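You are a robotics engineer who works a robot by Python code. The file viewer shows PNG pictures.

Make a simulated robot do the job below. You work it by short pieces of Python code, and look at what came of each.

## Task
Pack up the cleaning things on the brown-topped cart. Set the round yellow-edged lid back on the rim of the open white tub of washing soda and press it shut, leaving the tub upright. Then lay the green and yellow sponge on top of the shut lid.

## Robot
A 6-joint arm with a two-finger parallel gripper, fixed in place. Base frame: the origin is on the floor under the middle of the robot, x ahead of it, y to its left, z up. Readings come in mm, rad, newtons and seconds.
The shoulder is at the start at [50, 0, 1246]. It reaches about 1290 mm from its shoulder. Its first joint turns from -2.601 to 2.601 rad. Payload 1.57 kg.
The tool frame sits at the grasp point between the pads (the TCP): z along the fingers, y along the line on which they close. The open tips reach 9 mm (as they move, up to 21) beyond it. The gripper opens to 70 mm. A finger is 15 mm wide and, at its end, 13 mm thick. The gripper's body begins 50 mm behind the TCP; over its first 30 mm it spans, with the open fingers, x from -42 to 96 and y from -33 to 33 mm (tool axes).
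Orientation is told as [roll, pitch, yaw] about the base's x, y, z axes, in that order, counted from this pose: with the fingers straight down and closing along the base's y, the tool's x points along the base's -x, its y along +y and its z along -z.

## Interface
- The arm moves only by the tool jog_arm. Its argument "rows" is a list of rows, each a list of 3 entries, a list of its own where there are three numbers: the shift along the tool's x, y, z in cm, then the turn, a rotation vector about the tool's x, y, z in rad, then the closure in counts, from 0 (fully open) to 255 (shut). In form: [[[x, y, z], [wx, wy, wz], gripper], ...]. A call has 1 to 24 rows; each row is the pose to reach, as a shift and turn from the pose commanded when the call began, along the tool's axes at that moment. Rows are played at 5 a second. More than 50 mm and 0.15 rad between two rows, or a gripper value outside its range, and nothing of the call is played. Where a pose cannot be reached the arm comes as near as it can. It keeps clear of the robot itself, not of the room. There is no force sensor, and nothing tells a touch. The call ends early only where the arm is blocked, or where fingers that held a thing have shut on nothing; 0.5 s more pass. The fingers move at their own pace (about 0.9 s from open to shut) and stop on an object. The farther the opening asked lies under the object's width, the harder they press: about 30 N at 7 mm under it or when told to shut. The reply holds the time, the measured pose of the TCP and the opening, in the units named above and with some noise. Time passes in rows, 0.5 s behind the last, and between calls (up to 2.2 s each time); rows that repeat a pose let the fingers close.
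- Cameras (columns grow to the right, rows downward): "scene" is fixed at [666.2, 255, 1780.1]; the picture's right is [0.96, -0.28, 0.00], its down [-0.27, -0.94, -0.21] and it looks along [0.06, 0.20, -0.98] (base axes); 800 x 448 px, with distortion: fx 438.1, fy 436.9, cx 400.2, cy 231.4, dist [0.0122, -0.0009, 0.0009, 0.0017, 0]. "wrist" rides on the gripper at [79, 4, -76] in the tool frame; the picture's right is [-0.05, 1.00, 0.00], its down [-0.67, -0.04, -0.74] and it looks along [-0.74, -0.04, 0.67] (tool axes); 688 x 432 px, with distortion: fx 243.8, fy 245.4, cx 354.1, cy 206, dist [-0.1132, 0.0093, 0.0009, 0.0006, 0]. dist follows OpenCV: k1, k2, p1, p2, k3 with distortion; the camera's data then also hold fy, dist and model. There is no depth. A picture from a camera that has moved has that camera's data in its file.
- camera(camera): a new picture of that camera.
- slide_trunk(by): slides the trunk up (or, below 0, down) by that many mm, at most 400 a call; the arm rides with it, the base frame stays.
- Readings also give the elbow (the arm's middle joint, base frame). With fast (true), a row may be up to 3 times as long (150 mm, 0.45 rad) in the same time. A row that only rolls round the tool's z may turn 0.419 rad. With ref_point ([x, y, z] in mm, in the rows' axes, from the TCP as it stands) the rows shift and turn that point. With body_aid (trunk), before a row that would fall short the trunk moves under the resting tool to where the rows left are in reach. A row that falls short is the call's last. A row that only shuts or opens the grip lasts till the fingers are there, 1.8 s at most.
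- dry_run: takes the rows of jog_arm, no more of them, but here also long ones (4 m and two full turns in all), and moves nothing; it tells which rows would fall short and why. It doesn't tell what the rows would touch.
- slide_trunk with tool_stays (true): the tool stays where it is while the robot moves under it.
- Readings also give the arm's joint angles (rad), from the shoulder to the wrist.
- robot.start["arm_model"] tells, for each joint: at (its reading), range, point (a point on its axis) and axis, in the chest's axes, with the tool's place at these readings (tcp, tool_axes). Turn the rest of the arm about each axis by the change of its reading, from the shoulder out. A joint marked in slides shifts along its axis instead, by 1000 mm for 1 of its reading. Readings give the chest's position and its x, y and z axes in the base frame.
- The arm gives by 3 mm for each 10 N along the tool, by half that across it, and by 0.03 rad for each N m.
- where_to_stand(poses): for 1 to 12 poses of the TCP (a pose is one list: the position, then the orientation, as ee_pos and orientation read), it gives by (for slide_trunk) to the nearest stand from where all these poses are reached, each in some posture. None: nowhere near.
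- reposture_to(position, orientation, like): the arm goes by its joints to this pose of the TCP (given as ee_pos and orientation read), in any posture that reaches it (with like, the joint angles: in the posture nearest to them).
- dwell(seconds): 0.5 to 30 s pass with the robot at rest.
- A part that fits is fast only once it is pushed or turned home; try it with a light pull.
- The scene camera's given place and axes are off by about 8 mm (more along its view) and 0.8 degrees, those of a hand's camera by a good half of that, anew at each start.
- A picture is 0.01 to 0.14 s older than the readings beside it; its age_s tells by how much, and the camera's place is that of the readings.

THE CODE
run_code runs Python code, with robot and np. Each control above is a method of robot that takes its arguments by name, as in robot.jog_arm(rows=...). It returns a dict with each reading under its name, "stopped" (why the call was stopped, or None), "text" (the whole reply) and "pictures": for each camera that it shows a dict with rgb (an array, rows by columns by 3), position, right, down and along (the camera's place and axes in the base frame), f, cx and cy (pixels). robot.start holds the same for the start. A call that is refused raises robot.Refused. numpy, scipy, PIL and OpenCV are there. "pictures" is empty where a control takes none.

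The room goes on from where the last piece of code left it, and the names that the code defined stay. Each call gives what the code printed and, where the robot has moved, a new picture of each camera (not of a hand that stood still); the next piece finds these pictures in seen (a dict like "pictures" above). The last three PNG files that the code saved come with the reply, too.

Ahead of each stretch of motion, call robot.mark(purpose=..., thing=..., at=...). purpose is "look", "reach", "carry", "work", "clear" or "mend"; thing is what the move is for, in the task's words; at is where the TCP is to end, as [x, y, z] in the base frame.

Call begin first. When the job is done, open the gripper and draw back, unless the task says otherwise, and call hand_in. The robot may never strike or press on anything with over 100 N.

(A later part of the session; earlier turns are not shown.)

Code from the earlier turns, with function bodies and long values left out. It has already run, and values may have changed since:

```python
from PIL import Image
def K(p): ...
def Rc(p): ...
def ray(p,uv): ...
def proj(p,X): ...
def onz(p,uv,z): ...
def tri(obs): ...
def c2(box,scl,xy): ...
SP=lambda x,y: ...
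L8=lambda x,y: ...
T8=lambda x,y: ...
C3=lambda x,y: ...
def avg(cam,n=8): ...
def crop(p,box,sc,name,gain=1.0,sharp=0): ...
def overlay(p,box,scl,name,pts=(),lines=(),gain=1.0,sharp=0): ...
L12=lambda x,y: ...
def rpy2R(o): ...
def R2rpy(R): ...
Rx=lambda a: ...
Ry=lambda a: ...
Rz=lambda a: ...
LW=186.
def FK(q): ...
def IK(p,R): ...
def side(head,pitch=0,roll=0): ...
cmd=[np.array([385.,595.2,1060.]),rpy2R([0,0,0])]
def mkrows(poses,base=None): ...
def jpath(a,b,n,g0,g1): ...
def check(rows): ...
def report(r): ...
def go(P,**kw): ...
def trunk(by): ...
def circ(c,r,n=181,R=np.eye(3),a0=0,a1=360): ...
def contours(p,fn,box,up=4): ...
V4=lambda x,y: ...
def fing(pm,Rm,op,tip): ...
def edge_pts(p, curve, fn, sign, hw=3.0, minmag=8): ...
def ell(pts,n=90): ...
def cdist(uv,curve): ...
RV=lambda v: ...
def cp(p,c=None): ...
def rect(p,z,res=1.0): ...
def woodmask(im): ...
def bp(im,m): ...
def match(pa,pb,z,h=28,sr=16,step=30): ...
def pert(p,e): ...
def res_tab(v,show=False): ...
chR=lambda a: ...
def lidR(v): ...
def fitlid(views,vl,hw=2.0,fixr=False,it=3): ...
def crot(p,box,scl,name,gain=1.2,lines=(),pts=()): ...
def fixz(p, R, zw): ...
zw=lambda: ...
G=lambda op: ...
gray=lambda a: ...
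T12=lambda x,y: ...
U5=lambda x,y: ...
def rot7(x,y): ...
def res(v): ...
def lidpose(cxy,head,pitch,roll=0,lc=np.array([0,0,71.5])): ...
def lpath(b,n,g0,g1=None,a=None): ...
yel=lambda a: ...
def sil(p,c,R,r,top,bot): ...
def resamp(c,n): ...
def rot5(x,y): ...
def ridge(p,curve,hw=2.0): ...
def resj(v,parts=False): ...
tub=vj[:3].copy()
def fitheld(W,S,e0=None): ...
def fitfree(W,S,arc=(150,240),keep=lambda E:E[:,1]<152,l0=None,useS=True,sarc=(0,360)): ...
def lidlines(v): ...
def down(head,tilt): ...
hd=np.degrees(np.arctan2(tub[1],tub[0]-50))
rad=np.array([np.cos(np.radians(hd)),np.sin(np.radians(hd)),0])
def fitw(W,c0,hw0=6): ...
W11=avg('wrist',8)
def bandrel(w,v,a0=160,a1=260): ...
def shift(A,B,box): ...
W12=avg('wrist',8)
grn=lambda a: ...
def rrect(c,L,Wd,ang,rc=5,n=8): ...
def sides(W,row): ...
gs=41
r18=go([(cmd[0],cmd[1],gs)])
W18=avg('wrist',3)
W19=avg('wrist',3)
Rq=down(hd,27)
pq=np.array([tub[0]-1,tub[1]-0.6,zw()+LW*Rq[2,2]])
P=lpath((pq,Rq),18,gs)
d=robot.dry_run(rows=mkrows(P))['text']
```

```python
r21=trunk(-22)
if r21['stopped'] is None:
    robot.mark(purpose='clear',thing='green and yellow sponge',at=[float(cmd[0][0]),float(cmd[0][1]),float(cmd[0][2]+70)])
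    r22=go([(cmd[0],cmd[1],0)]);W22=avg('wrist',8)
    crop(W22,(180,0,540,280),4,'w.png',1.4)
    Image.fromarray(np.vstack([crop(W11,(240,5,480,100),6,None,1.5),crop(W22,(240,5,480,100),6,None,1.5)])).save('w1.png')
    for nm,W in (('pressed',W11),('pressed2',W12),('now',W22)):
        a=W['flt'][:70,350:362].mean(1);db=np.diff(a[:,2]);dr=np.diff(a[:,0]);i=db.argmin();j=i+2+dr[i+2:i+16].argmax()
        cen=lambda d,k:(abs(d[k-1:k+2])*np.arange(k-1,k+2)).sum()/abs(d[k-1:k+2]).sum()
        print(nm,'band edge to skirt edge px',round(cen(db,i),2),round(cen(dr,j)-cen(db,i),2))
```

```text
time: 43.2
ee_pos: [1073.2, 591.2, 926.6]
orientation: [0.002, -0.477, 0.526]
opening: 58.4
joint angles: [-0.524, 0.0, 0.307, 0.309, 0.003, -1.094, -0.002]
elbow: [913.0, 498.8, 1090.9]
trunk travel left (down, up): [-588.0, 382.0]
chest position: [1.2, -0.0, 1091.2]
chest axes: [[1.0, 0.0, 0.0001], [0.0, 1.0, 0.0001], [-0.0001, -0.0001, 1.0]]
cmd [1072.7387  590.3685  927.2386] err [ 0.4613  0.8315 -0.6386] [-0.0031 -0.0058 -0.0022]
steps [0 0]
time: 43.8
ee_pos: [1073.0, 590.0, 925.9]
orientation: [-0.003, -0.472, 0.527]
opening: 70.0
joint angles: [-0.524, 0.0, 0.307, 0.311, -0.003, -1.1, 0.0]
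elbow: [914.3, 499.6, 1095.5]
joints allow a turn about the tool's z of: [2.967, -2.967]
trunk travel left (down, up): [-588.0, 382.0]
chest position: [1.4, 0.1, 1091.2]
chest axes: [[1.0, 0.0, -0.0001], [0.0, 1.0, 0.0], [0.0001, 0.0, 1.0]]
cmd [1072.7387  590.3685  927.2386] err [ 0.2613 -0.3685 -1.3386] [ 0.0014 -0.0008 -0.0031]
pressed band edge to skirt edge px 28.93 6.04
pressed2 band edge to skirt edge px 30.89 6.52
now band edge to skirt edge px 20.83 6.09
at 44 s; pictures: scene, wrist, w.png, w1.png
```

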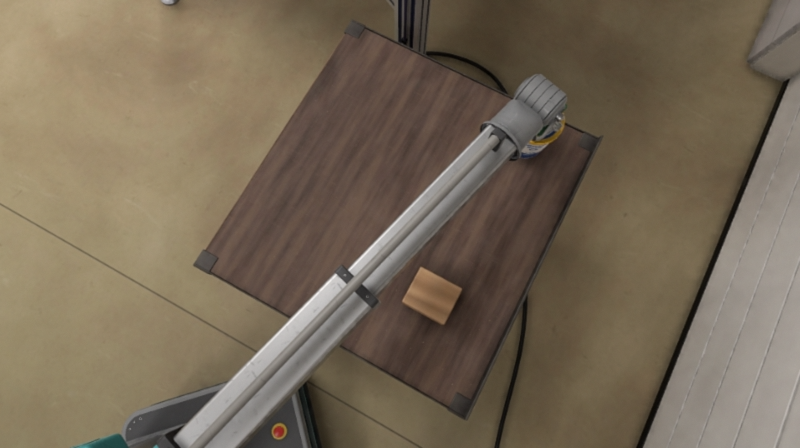

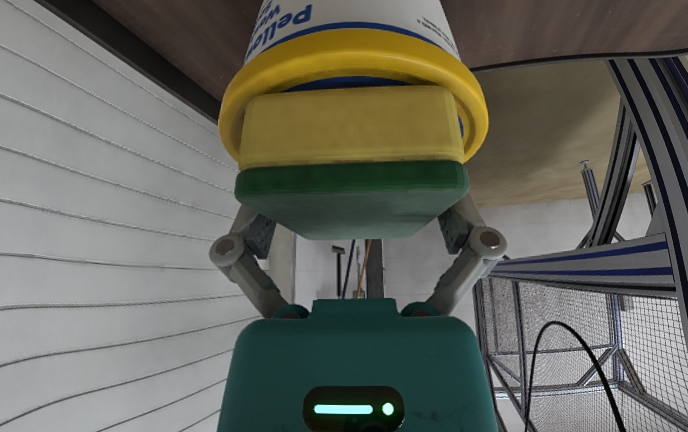

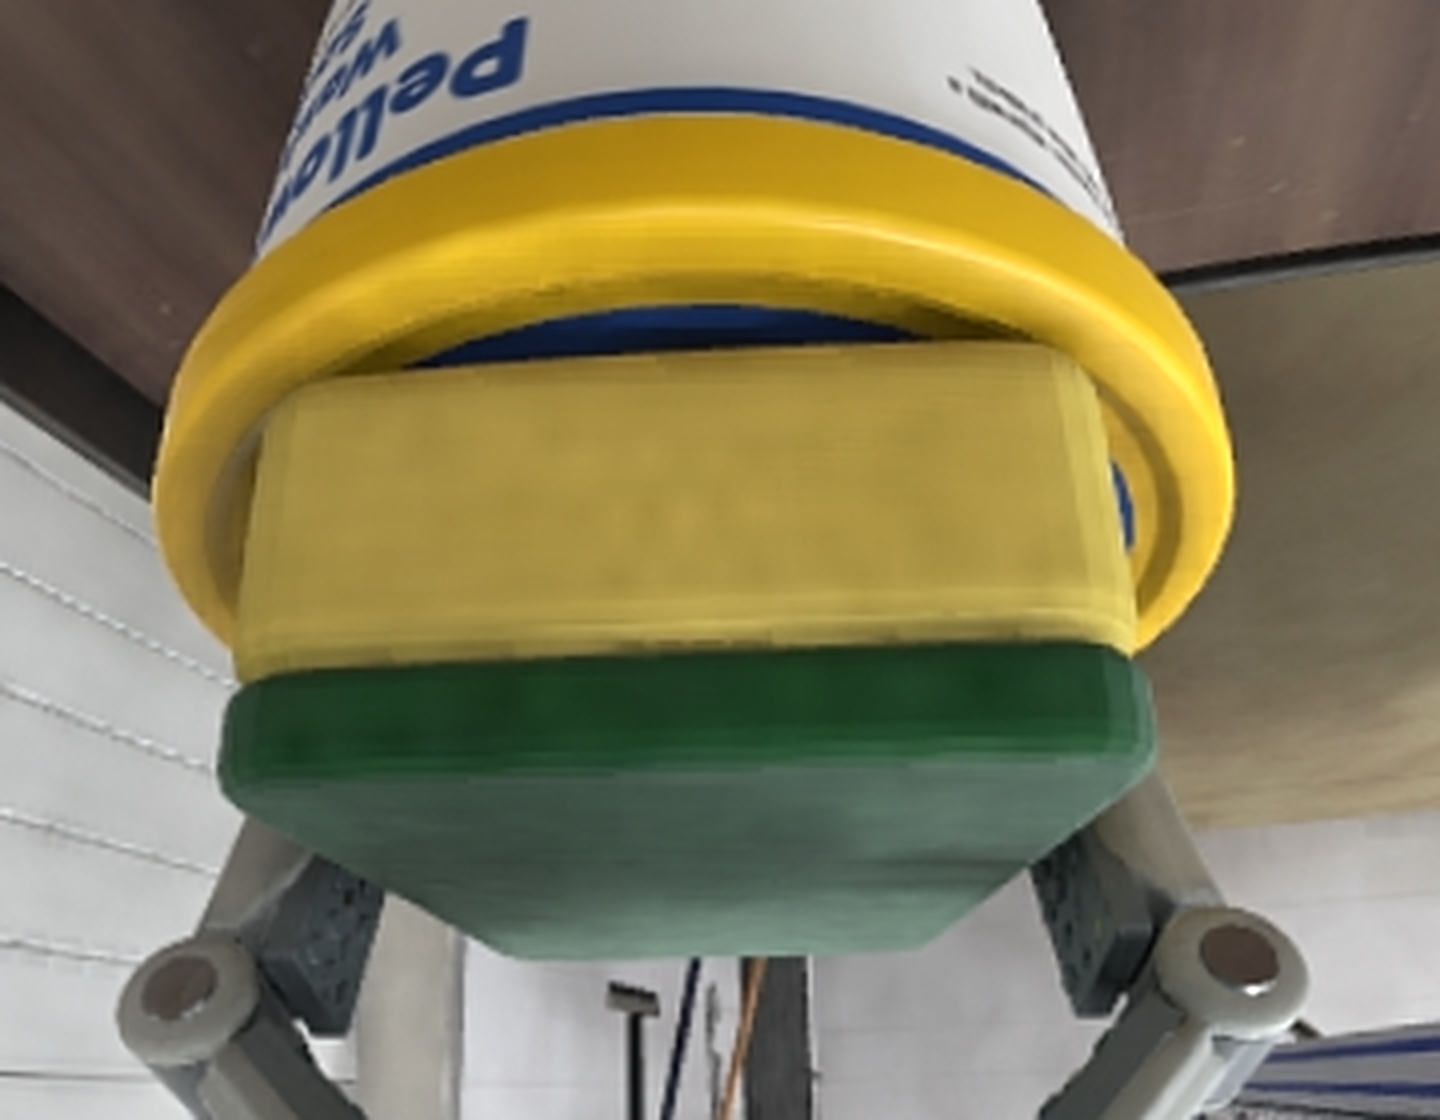

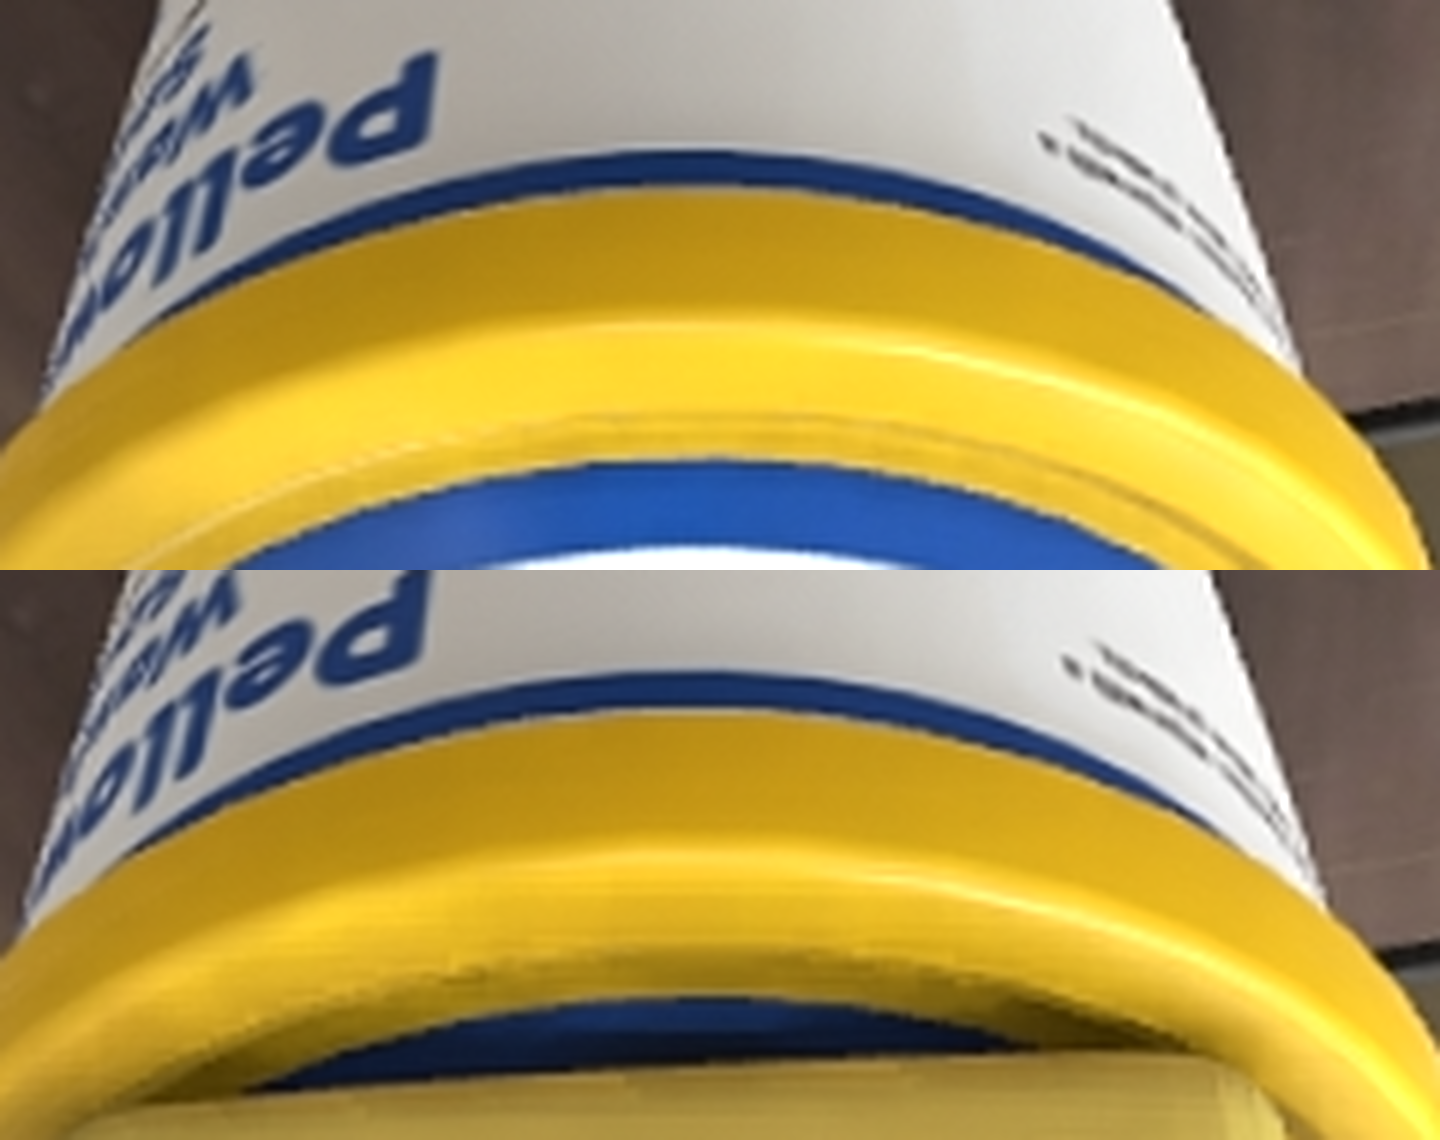

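```python
pe=cmd[0]+[0,0,60]-170*rad
robot.mark(purpose='clear',thing='green and yellow sponge',at=pe.tolist())
r23=trunk(60)
r24=go(lpath((pe,cmd[1]),7,0));W24=avg('wrist',8);S24=avg('scene',8)
crop(W24,(270,100,440,240),7,'w.png',1.3);Image.open('w.png').rotate(180).save('w.png');crop(S24,(490,75,585,170),9,'s.png')
```

```text
time: 45.1
ee_pos: [1074.9, 591.6, 986.4]
orientation: [-0.003, -0.472, 0.527]
opening: 70.0
joint angles: [-0.524, 0.0, 0.307, 0.311, -0.003, -1.1, 0.0]
elbow: [915.0, 501.2, 1152.0]
trunk travel left (down, up): [-648.0, 322.0]
chest position: [0.4, 0.2, 1153.3]
chest axes: [[1.0, 0.0, -0.0004], [0.0, 1.0, -0.0001], [0.0004, 0.0001, 1.0]]
cmd [1072.7387  590.3685  987.2386] err [ 2.1613  1.2315 -0.8386] [ 0.0014 -0.0008 -0.0031]
steps [33.802  0.   ]
time: 46.8
ee_pos: [926.3, 506.0, 986.3]
orientation: [-0.003, -0.472, 0.527]
opening: 70.0
joint angles: [-0.525, 0.0, 0.222, 0.225, -0.003, -1.1, 0.0]
elbow: [766.2, 417.1, 1153.5]
joints allow a turn about the tool's z of: [2.967, -2.967]
trunk travel left (down, up): [-648.0, 322.0]
chest position: [0.2, 0.1, 1153.2]
chest axes: [[1.0, 0.0, -0.0001], [0.0, 1.0, 0.0], [0.0001, 0.0, 1.0]]
cmd [925.5089 505.3779 987.2386] err [ 0.7911  0.6221 -0.9386] [ 0.0014 -0.0008 -0.0031]
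at 47 s; pictures: scene, wrist, w.png, s.png
```

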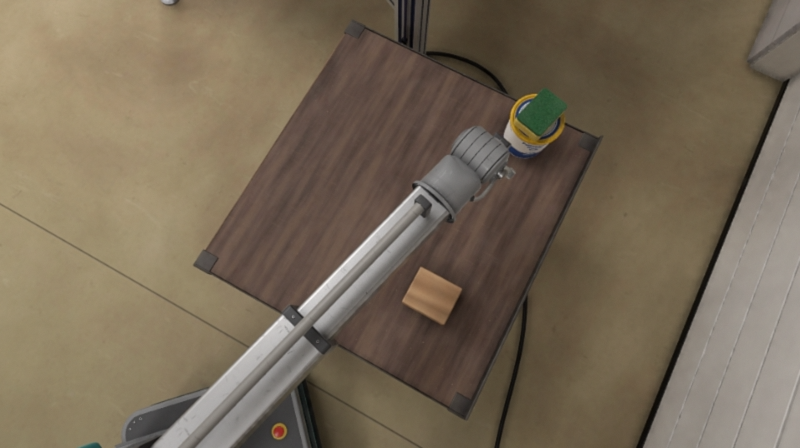

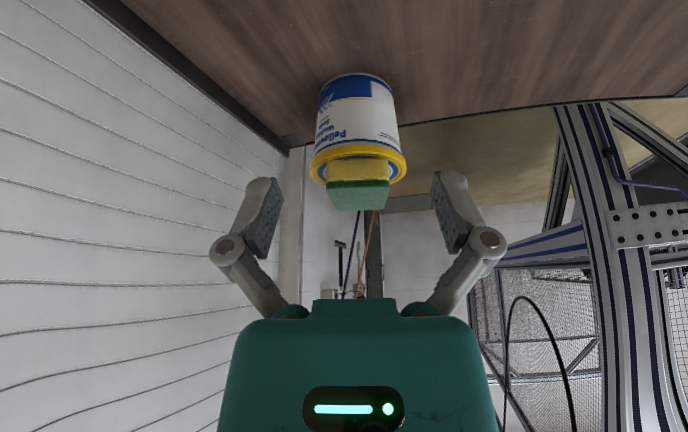

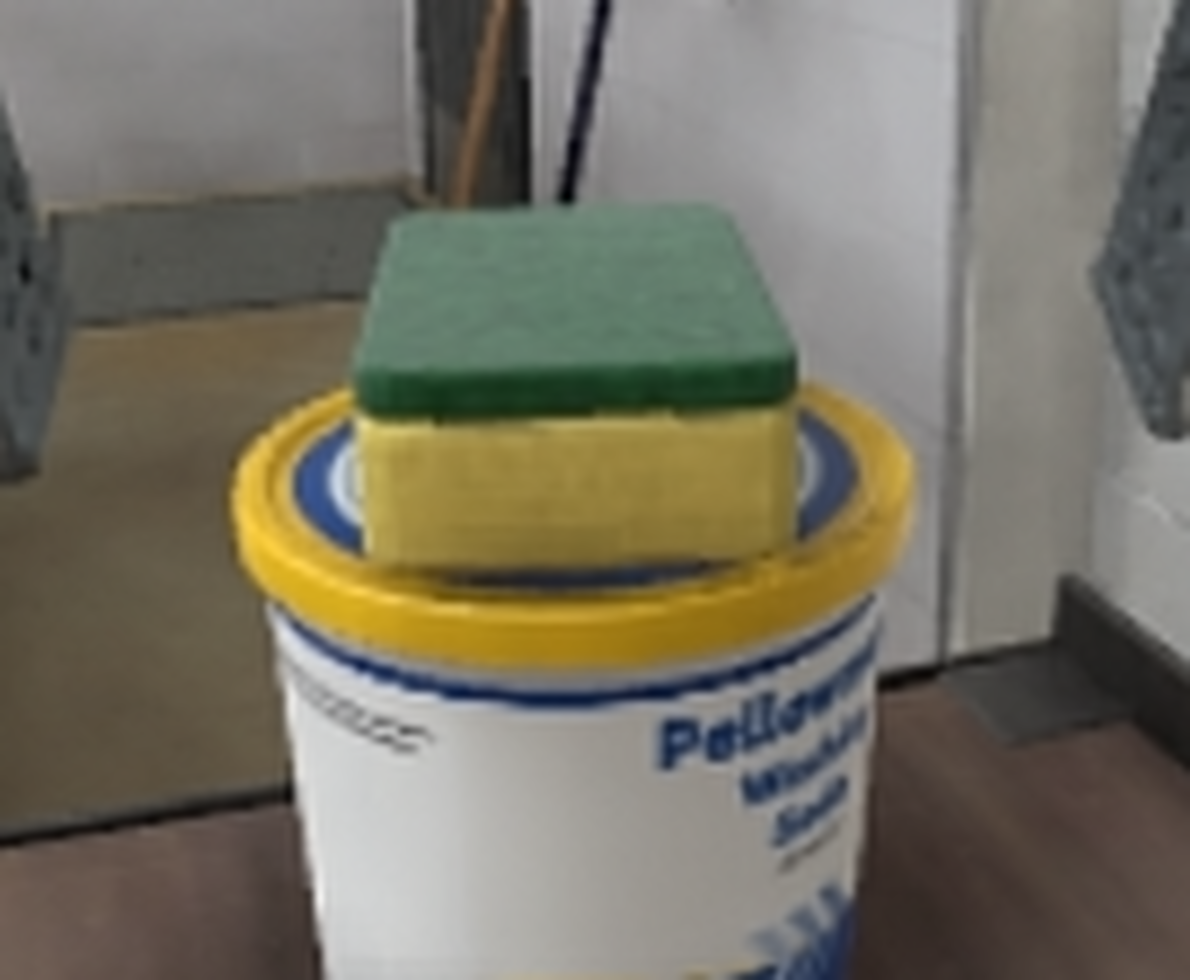

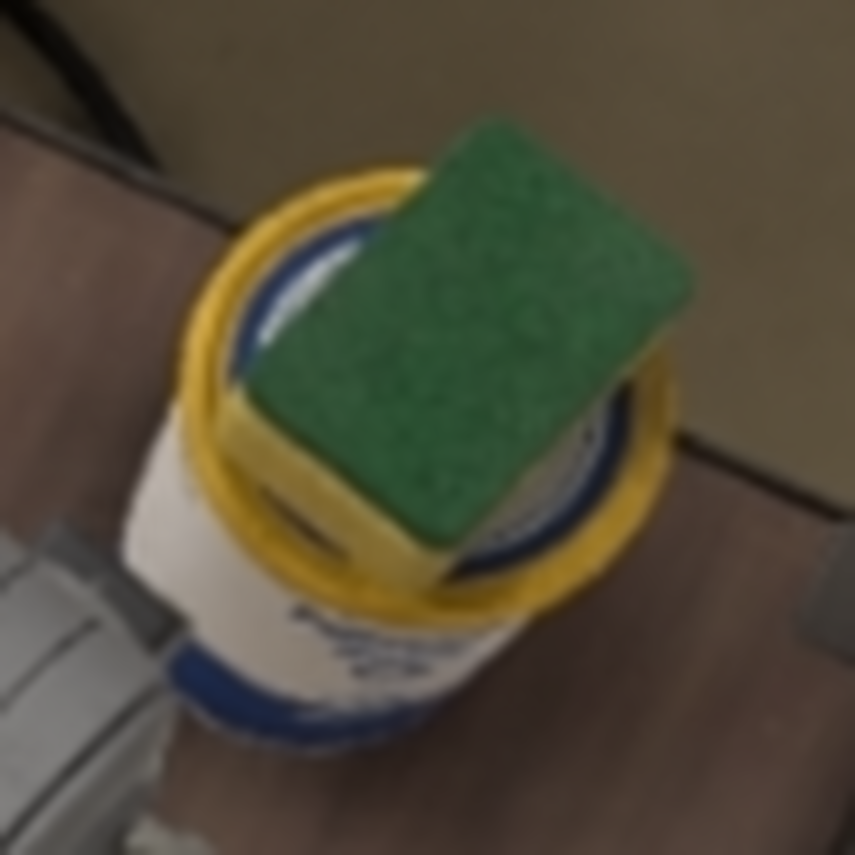

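Request:
hand_in()

```text
Handed in.
```

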